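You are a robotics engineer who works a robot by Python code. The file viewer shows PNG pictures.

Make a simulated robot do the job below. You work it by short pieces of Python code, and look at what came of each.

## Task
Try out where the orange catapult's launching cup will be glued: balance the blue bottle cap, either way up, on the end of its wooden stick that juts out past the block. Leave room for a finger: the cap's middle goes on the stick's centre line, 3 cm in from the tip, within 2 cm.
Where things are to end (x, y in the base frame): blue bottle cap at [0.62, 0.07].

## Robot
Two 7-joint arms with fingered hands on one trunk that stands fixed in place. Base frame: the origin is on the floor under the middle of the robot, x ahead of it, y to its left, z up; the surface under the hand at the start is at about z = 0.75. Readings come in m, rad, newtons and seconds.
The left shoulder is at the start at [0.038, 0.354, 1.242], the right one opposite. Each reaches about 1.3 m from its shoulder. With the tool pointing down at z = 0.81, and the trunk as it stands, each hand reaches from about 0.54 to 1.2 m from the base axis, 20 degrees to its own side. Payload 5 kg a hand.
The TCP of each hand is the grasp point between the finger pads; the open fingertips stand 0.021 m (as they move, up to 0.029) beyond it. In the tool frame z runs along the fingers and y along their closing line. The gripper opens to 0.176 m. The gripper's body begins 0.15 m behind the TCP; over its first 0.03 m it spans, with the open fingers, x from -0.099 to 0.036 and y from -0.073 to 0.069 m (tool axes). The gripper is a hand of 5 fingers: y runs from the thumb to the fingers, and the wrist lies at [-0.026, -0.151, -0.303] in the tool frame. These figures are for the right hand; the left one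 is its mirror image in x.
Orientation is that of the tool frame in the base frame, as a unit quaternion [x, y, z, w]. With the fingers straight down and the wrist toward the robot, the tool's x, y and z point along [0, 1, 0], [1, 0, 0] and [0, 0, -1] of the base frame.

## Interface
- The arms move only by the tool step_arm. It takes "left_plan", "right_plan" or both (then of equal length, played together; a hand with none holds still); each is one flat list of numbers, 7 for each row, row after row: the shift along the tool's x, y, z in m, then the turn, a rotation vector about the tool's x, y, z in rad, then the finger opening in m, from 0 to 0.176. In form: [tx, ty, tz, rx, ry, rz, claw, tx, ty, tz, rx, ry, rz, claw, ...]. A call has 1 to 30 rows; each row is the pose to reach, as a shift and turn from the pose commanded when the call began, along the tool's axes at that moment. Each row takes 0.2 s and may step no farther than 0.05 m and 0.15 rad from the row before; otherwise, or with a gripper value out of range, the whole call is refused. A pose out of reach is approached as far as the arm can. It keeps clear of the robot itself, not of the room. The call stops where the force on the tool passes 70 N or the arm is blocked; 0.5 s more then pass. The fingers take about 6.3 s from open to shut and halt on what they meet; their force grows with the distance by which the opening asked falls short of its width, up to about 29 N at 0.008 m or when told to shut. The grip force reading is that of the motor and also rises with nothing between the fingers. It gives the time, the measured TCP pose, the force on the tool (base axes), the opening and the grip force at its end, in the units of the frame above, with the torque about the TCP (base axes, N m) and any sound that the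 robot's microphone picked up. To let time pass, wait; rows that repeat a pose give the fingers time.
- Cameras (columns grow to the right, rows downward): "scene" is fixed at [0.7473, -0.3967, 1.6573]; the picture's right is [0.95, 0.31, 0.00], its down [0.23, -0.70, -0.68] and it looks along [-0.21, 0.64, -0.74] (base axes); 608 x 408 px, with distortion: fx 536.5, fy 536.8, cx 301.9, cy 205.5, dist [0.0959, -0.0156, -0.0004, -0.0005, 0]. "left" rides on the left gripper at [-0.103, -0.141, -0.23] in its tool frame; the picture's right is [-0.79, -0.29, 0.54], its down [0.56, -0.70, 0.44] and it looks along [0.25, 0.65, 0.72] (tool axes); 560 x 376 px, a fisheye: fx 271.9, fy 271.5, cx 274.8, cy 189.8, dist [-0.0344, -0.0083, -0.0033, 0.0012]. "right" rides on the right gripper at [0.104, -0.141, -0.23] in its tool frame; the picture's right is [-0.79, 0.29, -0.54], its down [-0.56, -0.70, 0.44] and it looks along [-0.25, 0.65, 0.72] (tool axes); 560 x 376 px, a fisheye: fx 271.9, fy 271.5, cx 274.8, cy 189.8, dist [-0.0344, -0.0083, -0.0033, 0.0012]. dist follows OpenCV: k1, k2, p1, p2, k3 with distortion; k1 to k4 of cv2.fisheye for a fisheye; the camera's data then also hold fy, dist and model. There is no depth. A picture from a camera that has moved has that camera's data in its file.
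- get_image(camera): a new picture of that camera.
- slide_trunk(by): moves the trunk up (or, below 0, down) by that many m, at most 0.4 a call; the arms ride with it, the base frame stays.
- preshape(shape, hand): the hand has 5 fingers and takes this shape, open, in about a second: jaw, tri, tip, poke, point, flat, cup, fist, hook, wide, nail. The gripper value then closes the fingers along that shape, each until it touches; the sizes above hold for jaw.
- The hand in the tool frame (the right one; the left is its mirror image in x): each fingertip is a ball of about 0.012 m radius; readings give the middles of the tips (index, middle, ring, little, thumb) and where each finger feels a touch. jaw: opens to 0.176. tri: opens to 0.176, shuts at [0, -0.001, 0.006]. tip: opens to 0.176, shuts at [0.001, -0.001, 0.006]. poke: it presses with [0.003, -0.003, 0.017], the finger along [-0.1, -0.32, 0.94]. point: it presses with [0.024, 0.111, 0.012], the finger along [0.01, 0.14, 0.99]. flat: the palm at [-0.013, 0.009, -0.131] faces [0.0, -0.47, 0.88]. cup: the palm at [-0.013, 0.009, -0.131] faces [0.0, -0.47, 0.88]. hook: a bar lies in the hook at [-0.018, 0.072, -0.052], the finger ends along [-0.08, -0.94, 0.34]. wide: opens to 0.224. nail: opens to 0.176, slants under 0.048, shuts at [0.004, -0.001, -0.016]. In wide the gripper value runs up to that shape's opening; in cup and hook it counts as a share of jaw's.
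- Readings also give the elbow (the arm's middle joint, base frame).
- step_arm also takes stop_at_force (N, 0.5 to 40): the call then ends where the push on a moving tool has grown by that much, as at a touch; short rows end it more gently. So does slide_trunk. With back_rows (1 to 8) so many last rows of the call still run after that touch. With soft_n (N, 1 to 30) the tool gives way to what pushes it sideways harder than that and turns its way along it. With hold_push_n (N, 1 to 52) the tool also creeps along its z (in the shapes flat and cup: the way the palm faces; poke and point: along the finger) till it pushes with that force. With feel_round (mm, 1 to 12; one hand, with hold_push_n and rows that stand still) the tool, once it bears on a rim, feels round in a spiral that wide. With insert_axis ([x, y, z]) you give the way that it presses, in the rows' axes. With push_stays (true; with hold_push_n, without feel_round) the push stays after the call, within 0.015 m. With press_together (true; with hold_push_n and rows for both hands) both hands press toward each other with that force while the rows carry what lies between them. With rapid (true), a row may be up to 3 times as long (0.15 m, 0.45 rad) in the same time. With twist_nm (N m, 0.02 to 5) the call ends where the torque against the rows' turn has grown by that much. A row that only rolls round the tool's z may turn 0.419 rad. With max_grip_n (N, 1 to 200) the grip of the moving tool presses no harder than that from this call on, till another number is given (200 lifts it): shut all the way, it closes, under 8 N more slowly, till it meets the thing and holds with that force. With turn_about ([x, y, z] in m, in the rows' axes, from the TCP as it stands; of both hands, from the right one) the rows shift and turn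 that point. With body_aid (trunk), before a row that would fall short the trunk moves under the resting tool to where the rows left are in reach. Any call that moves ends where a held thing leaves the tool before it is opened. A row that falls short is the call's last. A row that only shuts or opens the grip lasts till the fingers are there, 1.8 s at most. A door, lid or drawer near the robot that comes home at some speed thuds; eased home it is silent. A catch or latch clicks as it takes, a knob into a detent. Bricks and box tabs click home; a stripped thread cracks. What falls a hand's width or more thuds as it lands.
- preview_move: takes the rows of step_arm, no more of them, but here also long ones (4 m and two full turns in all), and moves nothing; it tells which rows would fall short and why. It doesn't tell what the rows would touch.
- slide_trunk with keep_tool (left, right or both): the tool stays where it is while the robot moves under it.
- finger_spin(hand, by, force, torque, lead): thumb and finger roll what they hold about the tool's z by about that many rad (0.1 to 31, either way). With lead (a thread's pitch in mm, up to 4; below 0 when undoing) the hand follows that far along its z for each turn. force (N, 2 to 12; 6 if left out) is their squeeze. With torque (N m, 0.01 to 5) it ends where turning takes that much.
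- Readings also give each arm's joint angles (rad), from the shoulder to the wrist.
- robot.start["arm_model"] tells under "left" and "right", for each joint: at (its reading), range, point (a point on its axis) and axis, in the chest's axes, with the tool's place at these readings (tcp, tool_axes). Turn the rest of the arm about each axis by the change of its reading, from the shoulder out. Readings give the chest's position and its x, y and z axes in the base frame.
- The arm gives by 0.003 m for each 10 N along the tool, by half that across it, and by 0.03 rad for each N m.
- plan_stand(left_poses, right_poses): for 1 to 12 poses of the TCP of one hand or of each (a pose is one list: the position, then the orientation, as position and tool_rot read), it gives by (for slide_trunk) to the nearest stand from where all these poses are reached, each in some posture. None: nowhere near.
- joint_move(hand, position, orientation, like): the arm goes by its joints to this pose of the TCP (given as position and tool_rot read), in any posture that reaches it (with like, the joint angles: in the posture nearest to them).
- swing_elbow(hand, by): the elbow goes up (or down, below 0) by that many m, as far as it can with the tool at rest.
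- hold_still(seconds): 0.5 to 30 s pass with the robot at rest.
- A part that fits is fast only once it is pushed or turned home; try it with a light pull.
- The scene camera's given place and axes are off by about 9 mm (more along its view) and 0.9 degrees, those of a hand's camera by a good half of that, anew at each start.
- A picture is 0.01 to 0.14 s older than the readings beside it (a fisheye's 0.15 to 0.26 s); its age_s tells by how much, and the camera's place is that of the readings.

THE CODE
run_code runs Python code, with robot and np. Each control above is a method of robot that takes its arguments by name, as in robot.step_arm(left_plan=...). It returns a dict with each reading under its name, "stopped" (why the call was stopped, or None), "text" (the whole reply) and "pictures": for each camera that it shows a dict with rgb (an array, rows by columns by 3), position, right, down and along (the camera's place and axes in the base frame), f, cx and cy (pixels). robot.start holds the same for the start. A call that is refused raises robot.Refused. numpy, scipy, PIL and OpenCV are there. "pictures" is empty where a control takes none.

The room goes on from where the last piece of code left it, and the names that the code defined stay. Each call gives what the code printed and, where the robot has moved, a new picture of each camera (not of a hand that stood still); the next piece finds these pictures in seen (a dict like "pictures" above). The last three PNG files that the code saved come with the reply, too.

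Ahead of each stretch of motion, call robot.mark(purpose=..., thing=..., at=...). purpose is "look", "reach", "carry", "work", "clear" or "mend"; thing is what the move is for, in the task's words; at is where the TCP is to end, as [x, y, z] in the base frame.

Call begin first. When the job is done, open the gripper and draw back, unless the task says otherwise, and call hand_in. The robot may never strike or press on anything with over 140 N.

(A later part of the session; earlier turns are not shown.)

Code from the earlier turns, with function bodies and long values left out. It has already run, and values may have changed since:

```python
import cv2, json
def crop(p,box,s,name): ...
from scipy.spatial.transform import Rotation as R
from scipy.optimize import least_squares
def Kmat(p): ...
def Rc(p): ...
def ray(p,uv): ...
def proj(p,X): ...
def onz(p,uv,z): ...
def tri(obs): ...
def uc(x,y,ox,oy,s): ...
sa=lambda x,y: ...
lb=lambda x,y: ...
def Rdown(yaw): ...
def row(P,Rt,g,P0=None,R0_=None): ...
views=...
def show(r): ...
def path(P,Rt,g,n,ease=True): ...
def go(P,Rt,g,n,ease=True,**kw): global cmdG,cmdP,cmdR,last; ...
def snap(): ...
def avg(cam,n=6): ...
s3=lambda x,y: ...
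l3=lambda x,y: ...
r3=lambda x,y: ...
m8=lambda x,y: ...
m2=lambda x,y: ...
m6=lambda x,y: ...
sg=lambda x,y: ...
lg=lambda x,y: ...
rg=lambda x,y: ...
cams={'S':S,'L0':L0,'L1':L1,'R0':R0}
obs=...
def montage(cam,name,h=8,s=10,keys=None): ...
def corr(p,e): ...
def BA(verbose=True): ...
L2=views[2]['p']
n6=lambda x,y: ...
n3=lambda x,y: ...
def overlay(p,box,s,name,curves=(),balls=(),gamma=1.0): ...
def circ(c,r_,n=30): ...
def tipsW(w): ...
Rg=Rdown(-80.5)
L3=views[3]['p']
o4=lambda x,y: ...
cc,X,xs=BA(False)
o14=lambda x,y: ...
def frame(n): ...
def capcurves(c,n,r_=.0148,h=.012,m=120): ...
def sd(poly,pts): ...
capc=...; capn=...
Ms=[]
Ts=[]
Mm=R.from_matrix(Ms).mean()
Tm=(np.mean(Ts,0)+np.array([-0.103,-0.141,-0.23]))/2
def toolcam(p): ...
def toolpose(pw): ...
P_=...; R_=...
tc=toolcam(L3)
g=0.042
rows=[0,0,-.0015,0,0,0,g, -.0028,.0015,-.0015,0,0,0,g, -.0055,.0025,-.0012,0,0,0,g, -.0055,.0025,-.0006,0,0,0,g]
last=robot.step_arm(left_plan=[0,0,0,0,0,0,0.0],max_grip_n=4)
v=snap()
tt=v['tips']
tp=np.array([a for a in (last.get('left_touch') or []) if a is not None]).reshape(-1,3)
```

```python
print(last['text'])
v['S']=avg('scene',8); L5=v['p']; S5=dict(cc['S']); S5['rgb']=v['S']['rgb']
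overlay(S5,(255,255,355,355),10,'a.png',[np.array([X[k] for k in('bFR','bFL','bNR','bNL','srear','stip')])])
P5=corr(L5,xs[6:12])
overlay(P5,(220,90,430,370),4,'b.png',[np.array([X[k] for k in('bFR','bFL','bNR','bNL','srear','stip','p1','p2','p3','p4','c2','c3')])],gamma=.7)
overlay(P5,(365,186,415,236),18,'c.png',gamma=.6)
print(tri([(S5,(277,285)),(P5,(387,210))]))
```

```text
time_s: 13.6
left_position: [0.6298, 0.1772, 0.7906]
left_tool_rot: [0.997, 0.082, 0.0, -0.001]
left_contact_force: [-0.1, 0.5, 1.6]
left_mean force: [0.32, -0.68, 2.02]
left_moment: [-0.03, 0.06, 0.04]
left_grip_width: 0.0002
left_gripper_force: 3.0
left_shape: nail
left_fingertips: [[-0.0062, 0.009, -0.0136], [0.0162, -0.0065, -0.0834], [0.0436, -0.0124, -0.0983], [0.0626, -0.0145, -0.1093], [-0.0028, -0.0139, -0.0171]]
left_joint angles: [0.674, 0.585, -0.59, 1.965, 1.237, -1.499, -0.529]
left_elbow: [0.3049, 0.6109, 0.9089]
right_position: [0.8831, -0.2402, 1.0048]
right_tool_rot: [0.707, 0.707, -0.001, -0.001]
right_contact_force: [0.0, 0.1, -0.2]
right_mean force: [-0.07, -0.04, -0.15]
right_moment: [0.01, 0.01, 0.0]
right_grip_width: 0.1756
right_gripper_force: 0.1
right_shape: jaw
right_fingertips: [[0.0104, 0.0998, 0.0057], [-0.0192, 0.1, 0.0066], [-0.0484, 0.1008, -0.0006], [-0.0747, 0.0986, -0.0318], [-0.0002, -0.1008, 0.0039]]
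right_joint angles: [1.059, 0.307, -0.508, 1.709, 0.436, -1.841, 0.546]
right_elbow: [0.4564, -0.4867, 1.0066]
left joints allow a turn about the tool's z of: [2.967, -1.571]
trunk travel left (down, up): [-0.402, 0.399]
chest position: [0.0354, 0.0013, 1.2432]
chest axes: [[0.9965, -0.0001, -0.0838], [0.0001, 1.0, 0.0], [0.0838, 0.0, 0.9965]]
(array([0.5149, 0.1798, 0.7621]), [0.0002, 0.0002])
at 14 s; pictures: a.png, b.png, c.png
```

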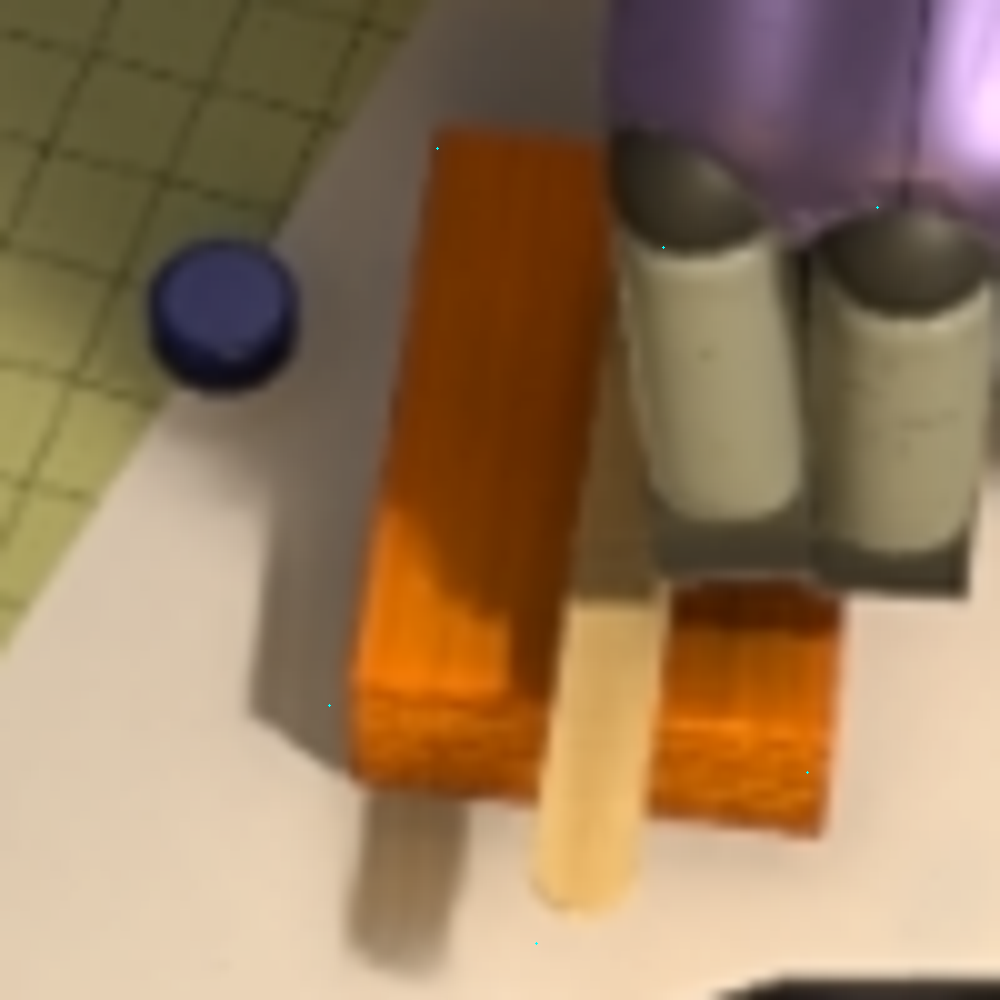

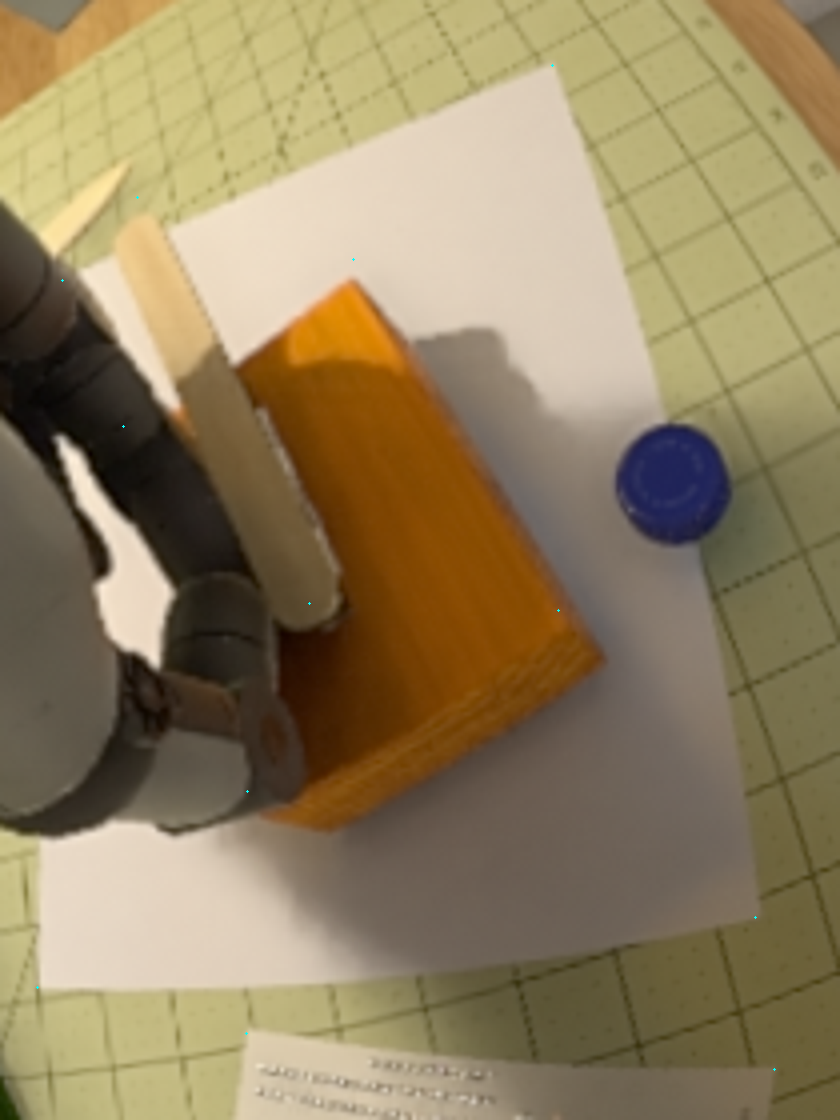

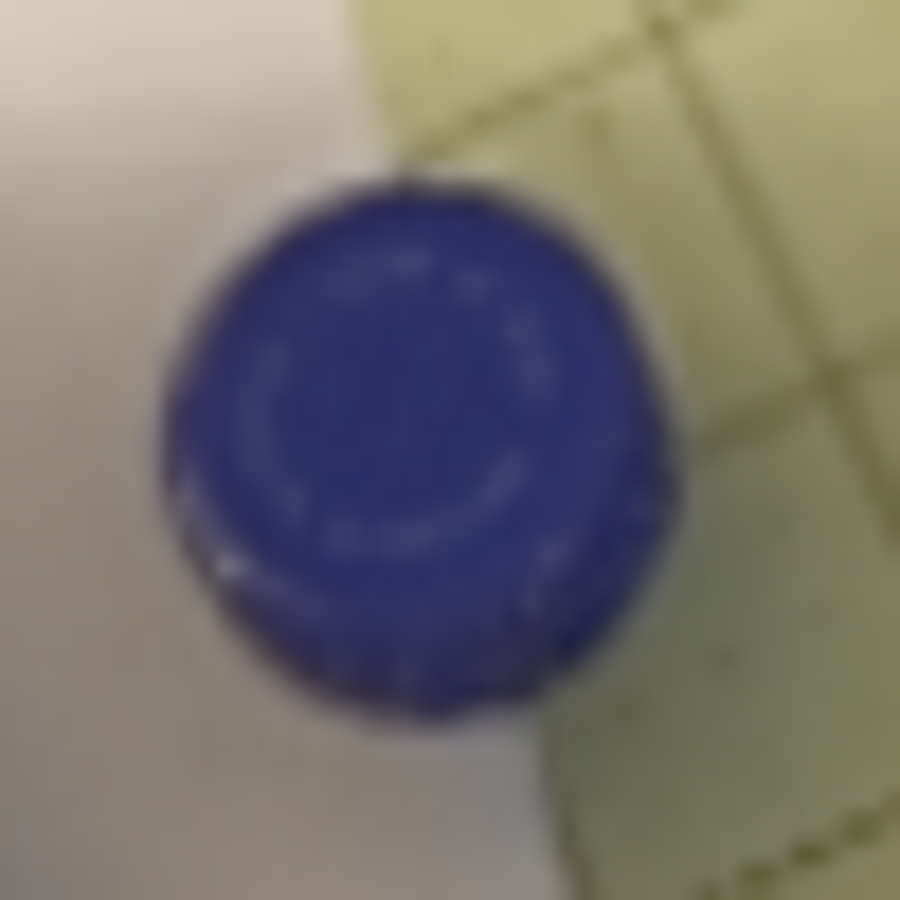

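```python
cams['L5']=L5
for k,uv in {'p1':o4(39,989),'p2':o4(760,916),'p3':o4(555,64),'bone2':o4(133,160),'c2':o4(248,1031),'c3':o4(778,1068)}.items(): obs[k]['L5']=uv
s10=lambda x,y:uc(x,y,255,255,10)
obs['cap2']={'S':s10(224,298),'L5':uc(397,402,365,186,18)}
obs['stip2']={'S':s10(578,914),'L5':o4(128,214)}
obs['bNL2']={'S':s10(350,684),'L5':o4(355,278)}
obs['bFL2']={'S':s10(434,128),'L5':o4(570,624)}
cc,X,xs=BA(False); print(xs[:18])
for k in('cap2','stip2','stip','bNL2','bNL','bFL2','bFL','p2','p3'): print(k,X[k])
P5=cc['L5']; S5=dict(cc['S']); S5['rgb']=v['S']['rgb']
def bluesil(p,c0,rad,s=8):
    u,w=proj(p,c0)[0]; x0,y0=int(u-rad),int(w-rad)
    im=cv2.resize(p['rgb'][y0:y0+2*rad,x0:x0+2*rad].astype(np.float32),None,fx=s,fy=s,interpolation=cv2.INTER_CUBIC)
    from scipy.ndimage import map_coordinates
    pts=[]
    cu,cw=(u-x0+.5)*s-.5,(w-y0+.5)*s-.5
    for a in np.linspace(0,2*np.pi,40,endpoint=False):
        r_=np.arange(rad*s*.3,rad*s*.9); pr=map_coordinates(im[:,:,0],[cw+r_*np.sin(a),cu+r_*np.cos(a)],order=1)
        gr=np.convolve(np.gradient(pr),np.ones(5)/5,'same'); k=np.argmax(gr); pts.append((u+r_[k]/s*np.cos(a),w+r_[k]/s*np.sin(a)))
    return np.array(pts)
c0=X['cap2']-[0,0,.006]
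e1=bluesil(P5,c0,20); e2=bluesil(S5,c0,11)
def f(x):
    A=np.vstack(capcurves(x[:3],[0,0,-1],x[3],x[4])); return np.r_[sd(proj(P5,A),e1),sd(proj(S5,A),e2)]
s=least_squares(f,[*c0,.015,.012],diff_step=[2e-4,6e-4,2e-4,1e-2,1e-2],x_scale=.001,loss='soft_l1',f_scale=.4); print(s.x,s.cost); cap2=s.x[:3]
cmdP=np.array([0.6287,0.1773,0.7905]); cmdR=Rg
for gy in(-80.5,-70,-60):
  for py in (-20,11):
    rows=row([0.632,0.177,0.85],Rg,.05)+row([*cap2[:2],0.85],Rdown(gy),.05)+row([*cap2[:2],0.772],Rdown(gy),.05)+row([*cap2[:2],0.87],Rdown(gy),.05)+row([0.625,0.08,0.87],Rdown(py),.05)+row([0.625,0.08,0.835],Rdown(py),.05)
    print(gy,py,robot.preview_move(left_plan=rows)['text'].split('\n')[0:-1])
```

```text
[ 0.0022 -0.0032  0.0061  0.0071  0.0049 -0.0075 -0.0015  0.0035  0.0048
 -0.0066  0.0002  0.0026  0.0017  0.0011 -0.0053  0.0003 -0.0045  0.0014]
cap2 [0.5152 0.1793 0.7656]
stip2 [0.6285 0.0478 0.8164]
stip [0.6237 0.0412 0.8152]
bNL2 [0.5724 0.0927 0.789 ]
bNL [0.57   0.0866 0.7899]
bFL2 [0.5479 0.2149 0.7906]
bFL [0.5489 0.2105 0.7898]
p2 [0.5311 0.291  0.7526]
p3 [0.4874 0.0151 0.7524]
[0.5152 0.1798 0.7597 0.0147 0.0129] 3.114472206526713
-80.5 -20 ['every row is in reach']
-80.5 11 ['every row is in reach']
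-70 -20 ['every row is in reach']
-70 11 ['every row is in reach']
-60 -20 ['every row is in reach']
-60 11 ['every row is in reach']
at 14 s; pictures: scene
```

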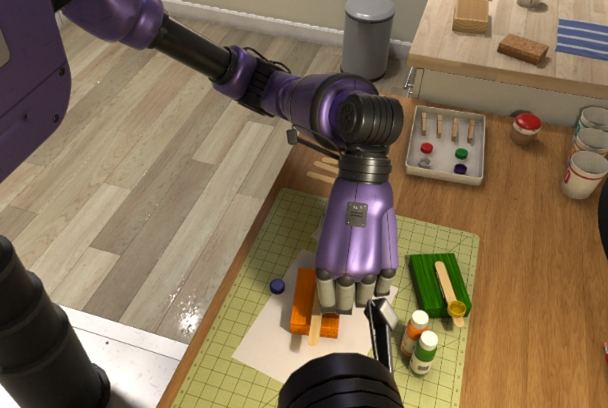

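```python
robot.mark(purpose='mend',thing='blue bottle cap',at=[0.515,0.180,0.775])
pts=[(0.6305,0.1775,0.794,0),(0.633,0.178,0.803,0),(0.633,0.178,0.818,.005),(0.628,0.178,0.835,.011),(0.612,0.178,0.849,.017),(0.588,0.1785,0.857,.023),(0.562,0.179,0.86,.029),(0.54,0.1795,0.859,.035),(0.528,0.1798,0.856,.04)]
rows=[]
for x,y,z,g in pts: rows+=row([x,y,z],Rg,g)
last=robot.step_arm(left_plan=rows); show(last)
cmdP=np.array(pts[-1][:3])
if last['stopped'] is None:
    last=robot.preshape(shape='tip',hand='left'); show(last)
    cmdG=min(0.176,last['left_grip_width'])
    go([0.5148,0.1798,0.80],Rg,0.056,21)
    v=snap(); v['p']=avg('left'); v['S']=avg('scene'); tt=v['tips']
    overlay(toolcam(v['p']),(235,190,335,310),9,'a.png',[],[(tt[0],.0105),(tt[4],.013)],gamma=.5)
    overlay(corr(v['p'],xs[6:12]),(160,80,400,376),3,'b.png',capcurves(cap2,[0,0,-1],.015,.013,20)+[np.array([X[k] for k in('bFL2','bNL2','stip2','p1','p2','p3','p4','c2','c3')])],gamma=.6)
```

```text
stopped None
time_s 15.9
left_position [0.5266, 0.1822, 0.8548]
left_tool_rot [0.996, 0.084, 0.004, 0.0]
left_contact_force [0.0, 0.1, 0.0]
left_moment [0.02, 0.05, -0.04]
left_grip_width 0.0451
left_gripper_force 0.1
left_shape nail
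left_fingertips [[-0.0055, 0.0334, -0.0135], [0.0169, -0.007, -0.082], [0.0439, -0.0127, -0.0967], [0.0639, -0.0154, -0.1081], [-0.0023, -0.0338, -0.0175]]
left_joint angles [0.627, 0.665, -0.529, 2.258, 1.279, -1.562, -0.326]
left_elbow [0.2804, 0.6487, 0.919]
left joints allow a turn about the tool's z of [3.316, -1.396]
chest position [0.0354, 0.0013, 1.2433]
stopped None
time_s 16.8
left_position [0.5267, 0.1822, 0.8548]
left_tool_rot [0.997, 0.083, 0.002, -0.001]
left_contact_force [0.9, 0.2, 0.3]
left_moment [0.01, 0.01, 0.01]
left_grip_width 0.1599
left_gripper_force 0.0
left_shape tip
left_fingertips [[-0.0002, 0.099, 0.0057], [0.0141, -0.0071, -0.0826], [0.0439, -0.0127, -0.0967], [0.0639, -0.0154, -0.1081], [0.0003, -0.0984, 0.0034]]
left_joint angles [0.63, 0.663, -0.531, 2.253, 1.285, -1.566, -0.326]
left_elbow [0.2768, 0.6444, 0.9161]
chest position [0.0353, 0.0014, 1.2433]
stopped None
time_s 21.6
left_position [0.5145, 0.1815, 0.7984]
left_tool_rot [0.997, 0.083, 0.001, -0.001]
left_contact_force [-0.1, 1.2, -0.2]
left_moment [-0.01, -0.01, 0.0]
left_grip_width 0.0552
left_gripper_force 0.1
left_shape tip
left_fingertips [[-0.001, 0.0393, 0.0069], [0.0152, -0.0069, -0.0825], [0.0439, -0.0127, -0.0967], [0.0635, -0.0136, -0.1085], [-0.0004, -0.042, 0.0051]]
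left_joint angles [0.529, 0.688, -0.559, 2.25, 1.216, -1.485, -0.386]
left_elbow [0.2396, 0.6552, 0.8997]
left joints allow a turn about the tool's z of [3.316, -1.396]
chest position [0.0351, 0.0014, 1.2433]
at 22 s; pictures: scene, left, a.png, b.png
```

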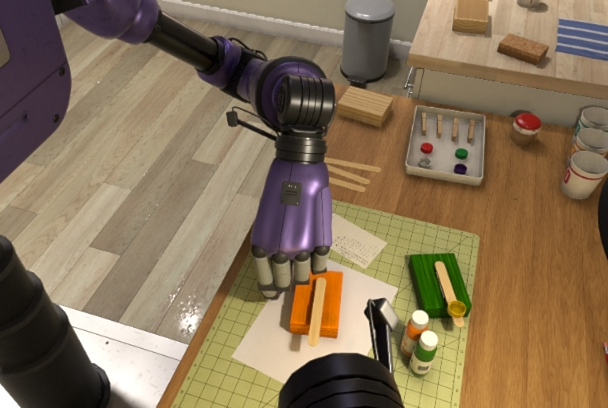

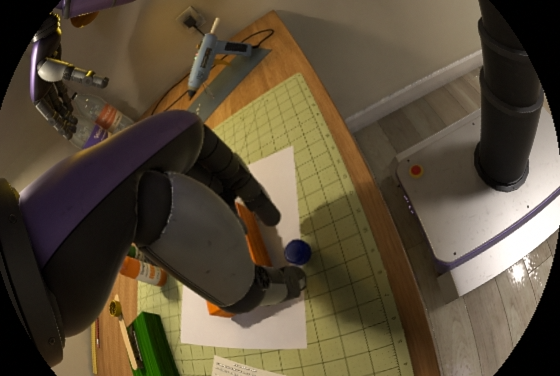

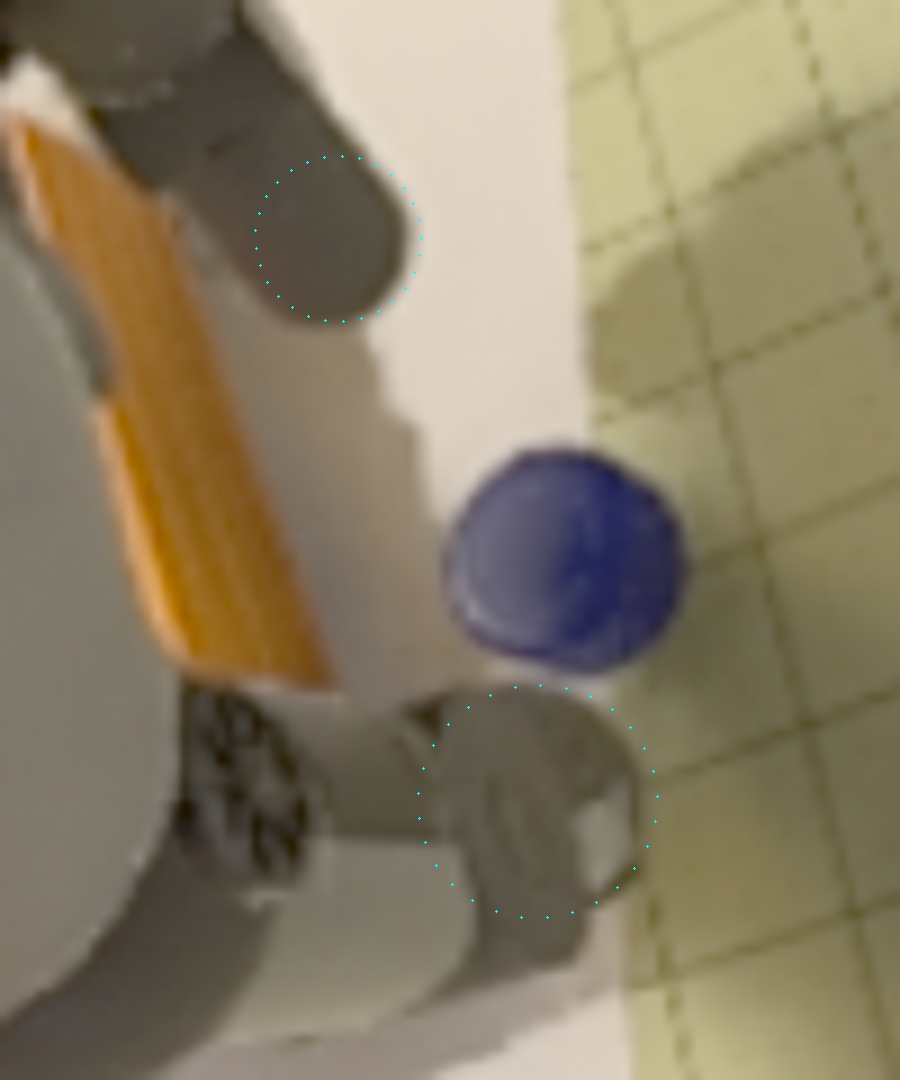

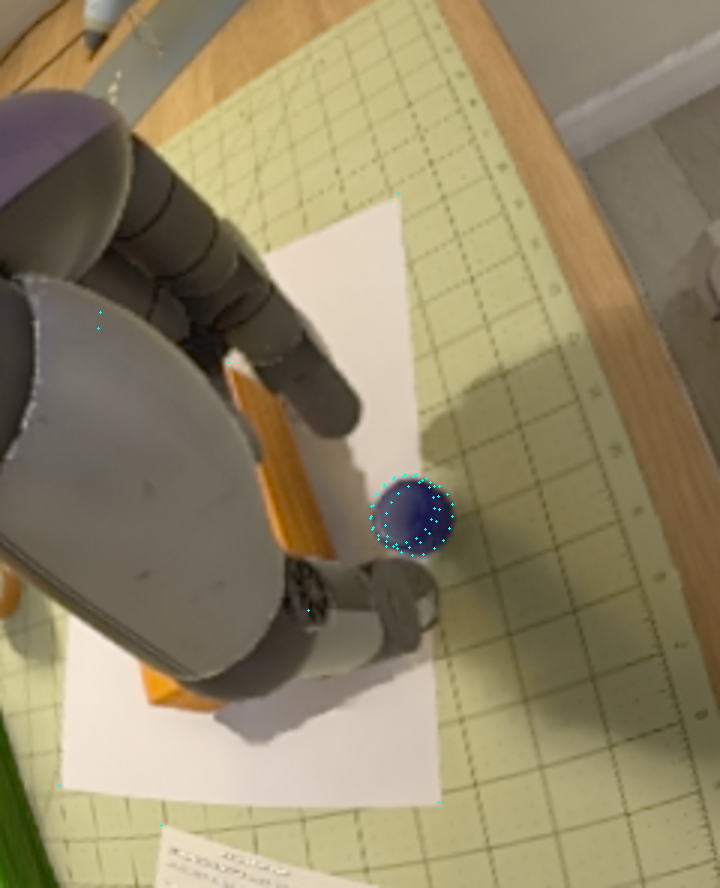

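```python
L6=v['p']; cams['L6']=L6; q3=lambda x,y:uc(x,y,160,80,3)
for k,uv in {'p1':q3(61,788),'p2':q3(441,806),'p3':q3(399,196),'c2':q3(162,825)}.items(): obs[k]['L6']=uv
cc,X,xs=BA(False); P6=cc['L6']
e1=bluesil(P6,cap2,18)
def f(x):
    A=np.vstack(capcurves(np.r_[x[:2],cap2[2]],[0,0,-1],x[2],.013)); return sd(proj(P6,A),e1)
s=least_squares(f,[*cap2[:2],.015],diff_step=[2e-4,6e-4,1e-2],x_scale=.001,loss='soft_l1',f_scale=.3); print(s.x,s.cost)
P_,R_=toolpose(P6); print(P_,R_.as_quat(),'cap in tool',R_.inv().apply(np.r_[s.x[:2],cap2[2]]-P_))
S6=dict(cc['S']); S6['rgb']=v['S']['rgb']; t=tipsW(v)
overlay(S6,(245,240,355,355),9,'a.png',[np.array([X[k] for k in('bFL2','bNL2','stip2')])],[(t[0],.0105)])
overlay(P6,(275,230,320,275),18,'b.png',capcurves(np.r_[s.x[:2],cap2[2]],[0,0,-1],s.x[2],.013,30))
```

```text
[0.515  0.1799 0.0145] 2.9724668190154673
[0.5156 0.1808 0.7992] [ 0.9966  0.0823  0.0011 -0.0004] cap in tool [-0.0008  0.0009  0.0395]
at 22 s; pictures: a.png, b.png
```

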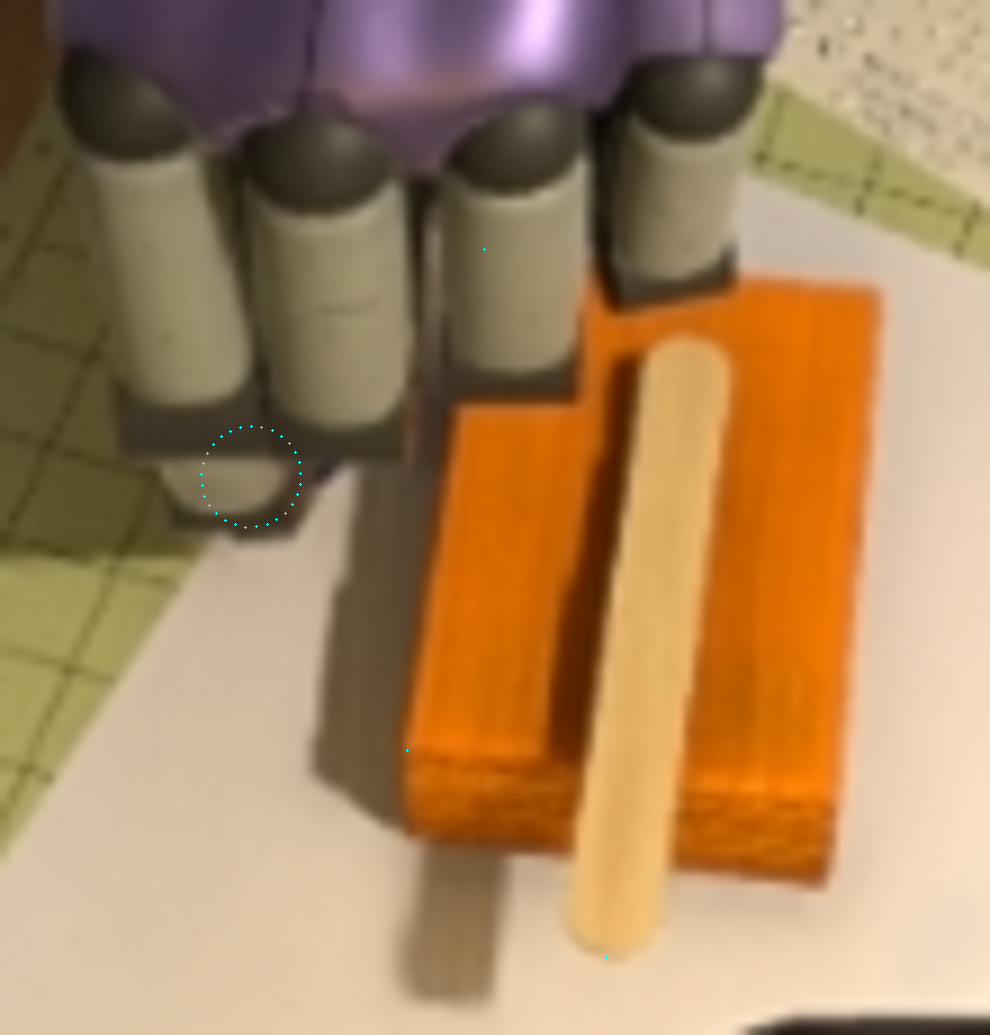

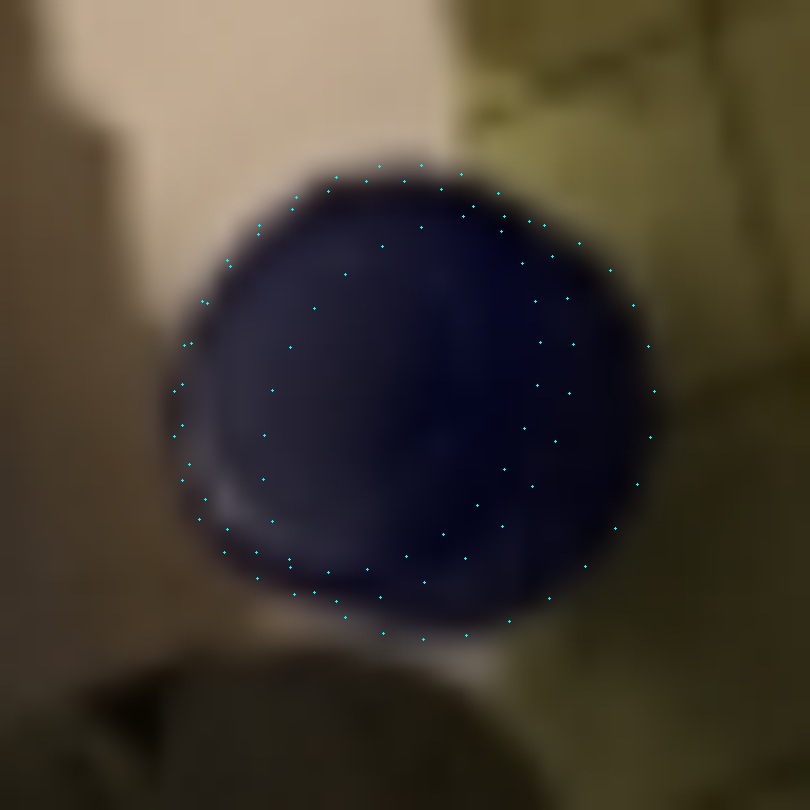

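```python
rows=[]
for z in (.005,.010,.015,.019,.022,.0235,.0247,.0257,.0267,.0277,.0287,.0297):
    rows+=[-.001,.0013,z,0,0,0,.056]
last=robot.step_arm(left_plan=rows,stop_at_force=1.8); show(last); print(last['text'].split('\n')[-1])
v=snap(); v['p']=avg('left'); tt=v['tips']
tp=np.array([a for a in (last.get('left_touch') or []) if a is not None]).reshape(-1,3)
overlay(toolcam(v['p']),(235,190,335,310),9,'a.png',[tp] if len(tp) else [],[(tt[0],.0105),(tt[4],.013)],gamma=.5)
overlay(corr(v['p'],xs[6:12]),(160,80,400,376),3,'b.png',capcurves(cap2,[0,0,-1],.015,.013,20)+[np.array([X[k] for k in('bFL2','bNL2','stip2','p1','p2','p3','p4','c2','c3')])],gamma=.6)
```

```text
stopped stopped in row 9 (left hand): the force on the tool changed by as much as was asked; the commanded pose now lies on the row's line, as far along as the tool got
time_s 24.0
left_position [0.5139, 0.1799, 0.7753]
left_tool_rot [0.997, 0.083, 0.001, 0.0]
left_contact_force [-0.2, 0.5, 2.5]
left_moment [-0.02, -0.03, 0.03]
left_grip_width 0.0565
left_gripper_force 0.1
left_shape tip
left_fingertips [[0.0008, 0.0397, 0.0075], [0.0144, -0.0073, -0.0824], [0.0436, -0.0118, -0.0971], [0.0641, -0.0138, -0.1079], [-0.0004, -0.042, 0.0051]]
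left_touch [[-0.0054, 0.0426, 0.0222], None, None, None, None]
left_joint angles [0.497, 0.689, -0.574, 2.234, 1.187, -1.45, -0.414]
left_elbow [0.2288, 0.6565, 0.8949]
left joints allow a turn about the tool's z of [3.316, -1.571]
chest position [0.0352, 0.0014, 1.2433]
stopped in row 9 (left hand): the force on the tool changed by as much as was asked; the commanded pose now lies on the row's line, as far along as the tool got
at 24 s; pictures: scene, left, a.png, b.png
```

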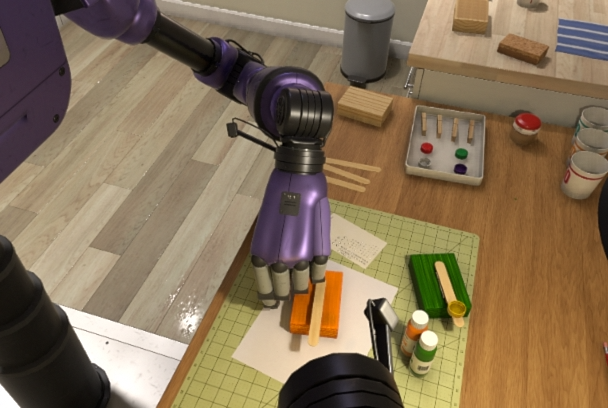

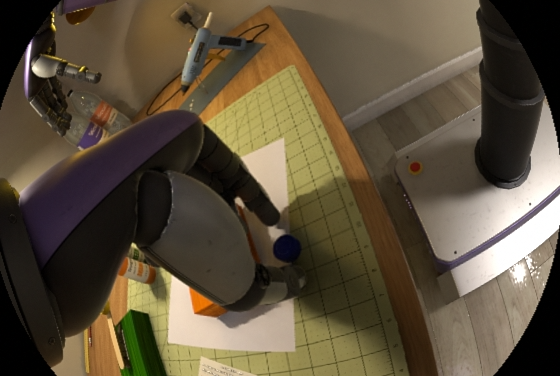

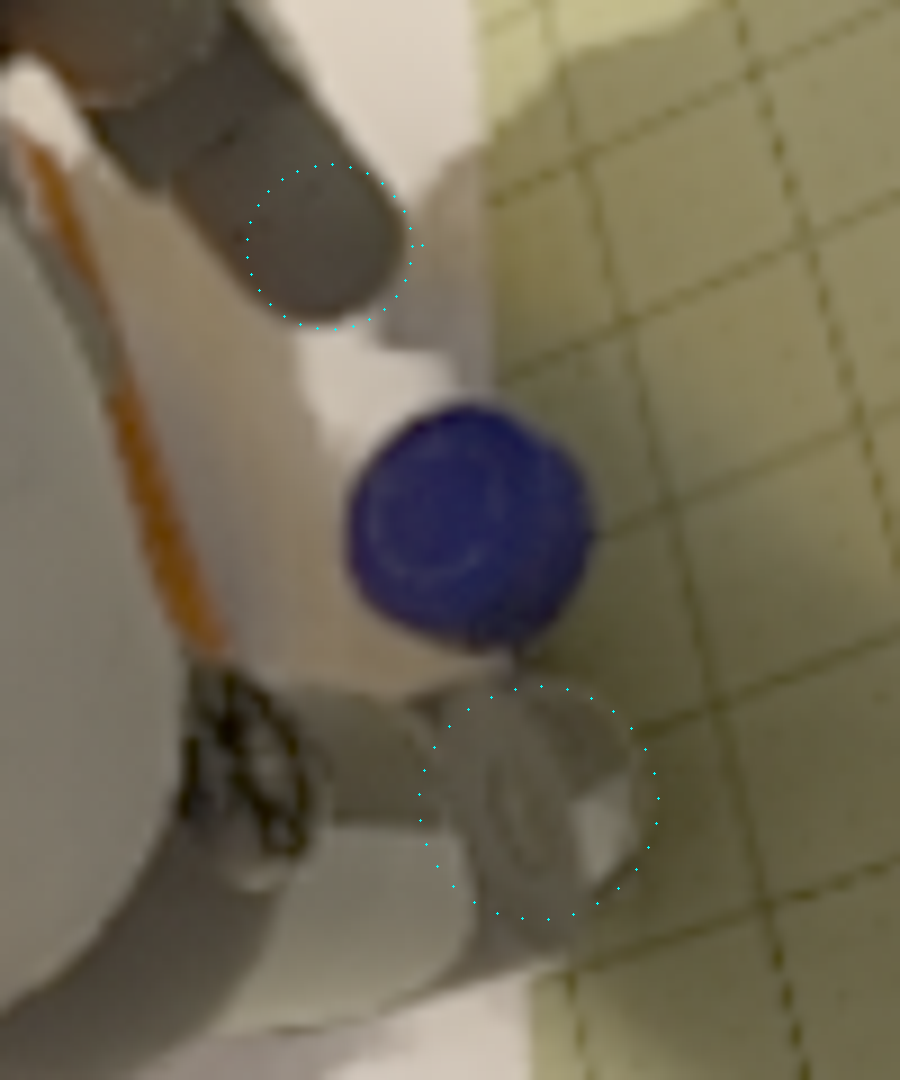

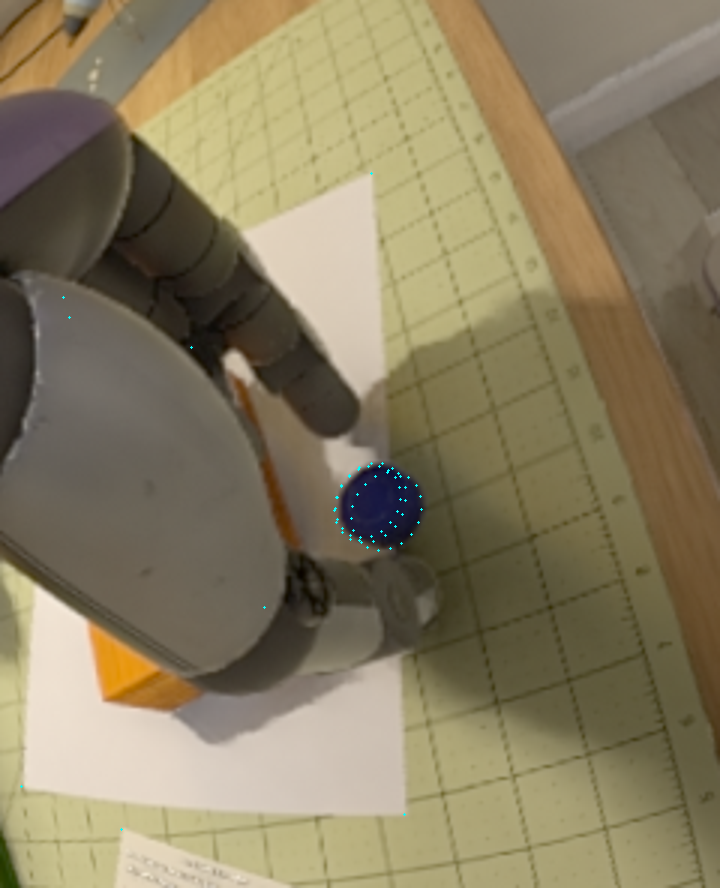

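```python
rows=[]
for z,g in ((-.0006,.052),(-.0008,.046),(-.00081,.040),(-.00082,.035),(-.00083,.031),(-.00084,.027),(-.00084,.022)):
    rows+=[0,0,z,0,0,0,g]
last=robot.step_arm(left_plan=rows,max_grip_n=3); show(last); print(last['text'].split('\n')[-1])
v=snap(); v['p']=avg('left'); tt=v['tips']
tp=np.array([a for a in (last.get('left_touch') or []) if a is not None]).reshape(-1,3)
overlay(toolcam(v['p']),(245,200,325,290),12,'a.png',[tp] if len(tp) else [],[(tt[0],.0105),(tt[4],.013)],gamma=.5)
overlay(corr(v['p'],xs[6:12]),(245,200,325,290),12,'b.png',capcurves(cap2,[0,0,-1],.015,.013,20),gamma=.5)
```

```text
stopped None
time_s 30.1
left_position [0.514, 0.1796, 0.7757]
left_tool_rot [0.997, 0.083, 0.002, -0.001]
left_contact_force [-0.1, -0.6, -0.2]
left_mean force [0.0, -0.23, 0.01]
left_moment [-0.01, 0.02, 0.03]
left_grip_width 0.0316
left_gripper_force 2.6
left_shape tip
left_fingertips [[-0.0017, 0.028, 0.0076], [0.0151, -0.0059, -0.0924], [0.0439, -0.0108, -0.1056], [0.0637, -0.012, -0.116], [-0.0001, -0.0241, 0.0037]]
left_touch [[0.0008, 0.0169, 0.0086], None, None, None, [0.0, -0.0123, 0.0101]]
left_joint angles [0.499, 0.688, -0.576, 2.234, 1.187, -1.452, -0.412]
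left_elbow [0.234, 0.6584, 0.8932]
left joints allow a turn about the tool's z of [3.316, -1.571]
chest position [0.0352, 0.0014, 1.2433]
chest axes: [[0.9965, 0.0, -0.0836], [0.0, 1.0, 0.0], [0.0836, 0.0, 0.9965]]
at 30 s; pictures: scene, left, a.png, b.png
```

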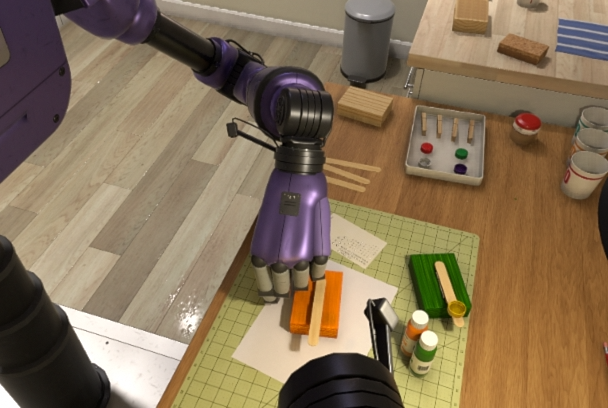

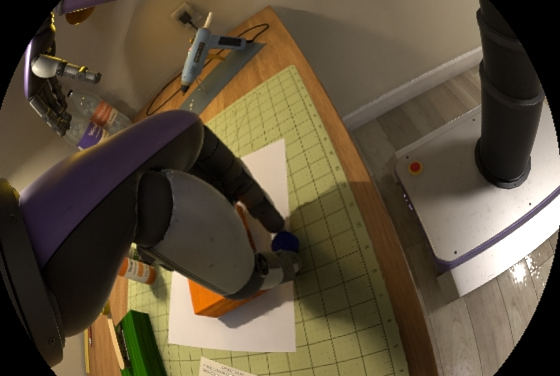

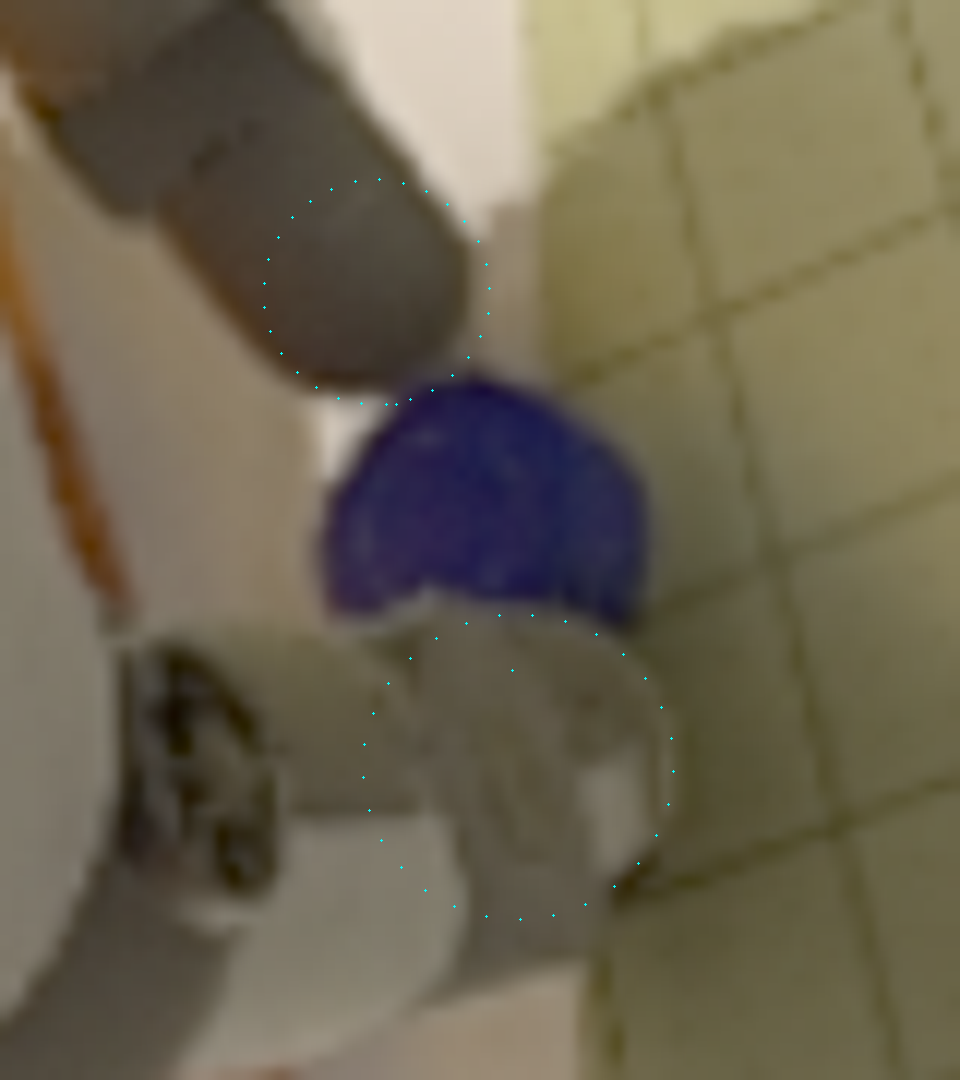

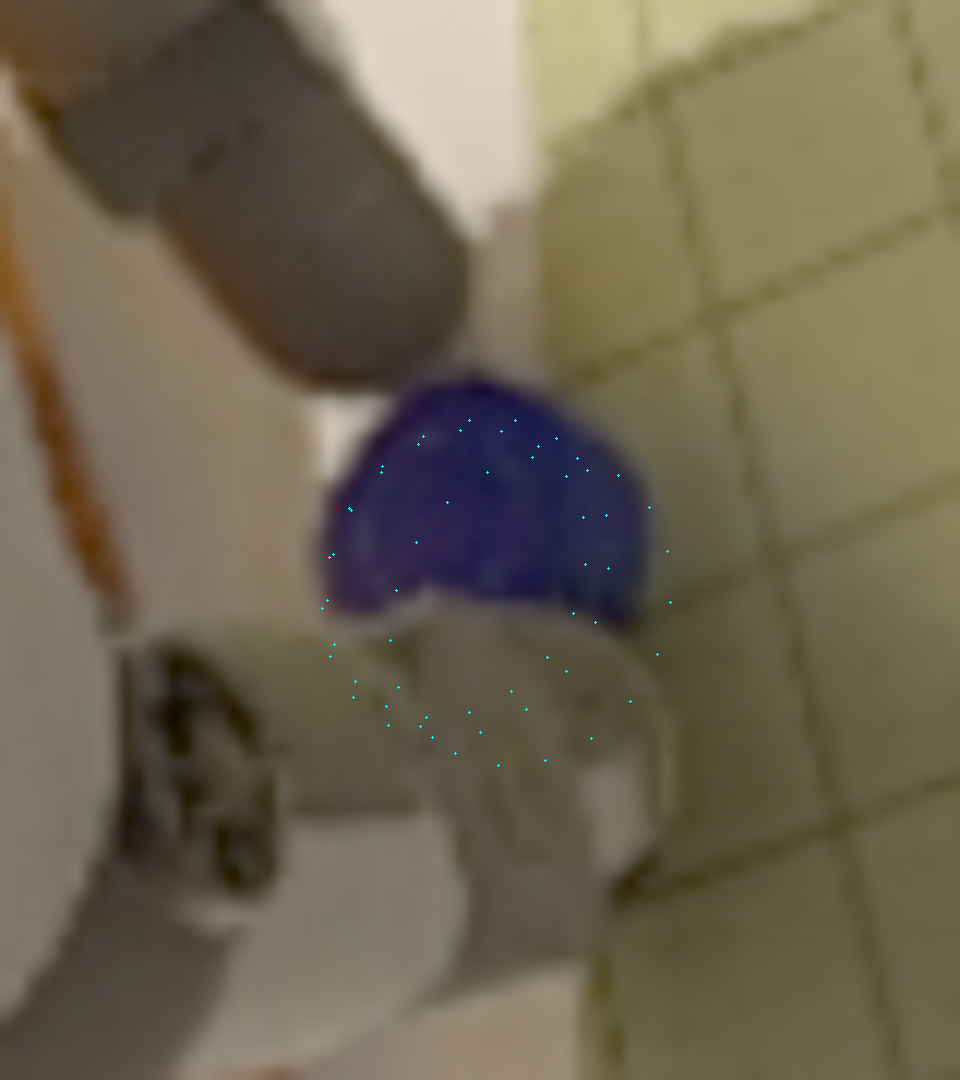

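```python
robot.mark(purpose='carry',thing='blue bottle cap',at=[0.622,0.075,0.837])
G=0.022
rows=[]
for z in (.002,.006,.012,.020,.028,.035):
    rows+=[0,0,-z,0,0,0,G]
last=robot.step_arm(left_plan=rows); show(last)
v=snap(); v['p']=avg('left'); v['S']=avg('scene'); tt=v['tips']
tp=np.array([a for a in (last.get('left_touch') or []) if a is not None]).reshape(-1,3)
overlay(toolcam(v['p']),(245,200,325,290),12,'a.png',capcurves(np.array([.0004,.0023,.0155]),[0,0,1],.015,.013,20),gamma=.5)
crop(v['S'],(245,240,355,355),9,'b.png')
```

```text
stopped None
time_s 31.8
left_position [0.5152, 0.1785, 0.8103]
left_tool_rot [0.997, 0.083, 0.002, -0.001]
left_contact_force [-0.1, -0.2, -1.0]
left_moment [-0.03, 0.05, -0.01]
left_grip_width 0.029
left_gripper_force 2.6
left_shape tip
left_fingertips [[-0.0017, 0.028, 0.0076], [0.0151, -0.0059, -0.0924], [0.0439, -0.0108, -0.1056], [0.0637, -0.012, -0.116], [-0.0007, -0.0238, 0.0046]]
left_touch [[0.0, 0.0166, 0.0093], None, None, None, [0.0011, -0.0128, 0.0101]]
left_joint angles [0.553, 0.684, -0.562, 2.258, 1.225, -1.497, -0.363]
left_elbow [0.2503, 0.656, 0.9007]
left joints allow a turn about the tool's z of [3.316, -1.396]
chest position [0.0352, 0.0014, 1.2433]
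at 32 s; pictures: scene, left, a.png, b.png
```

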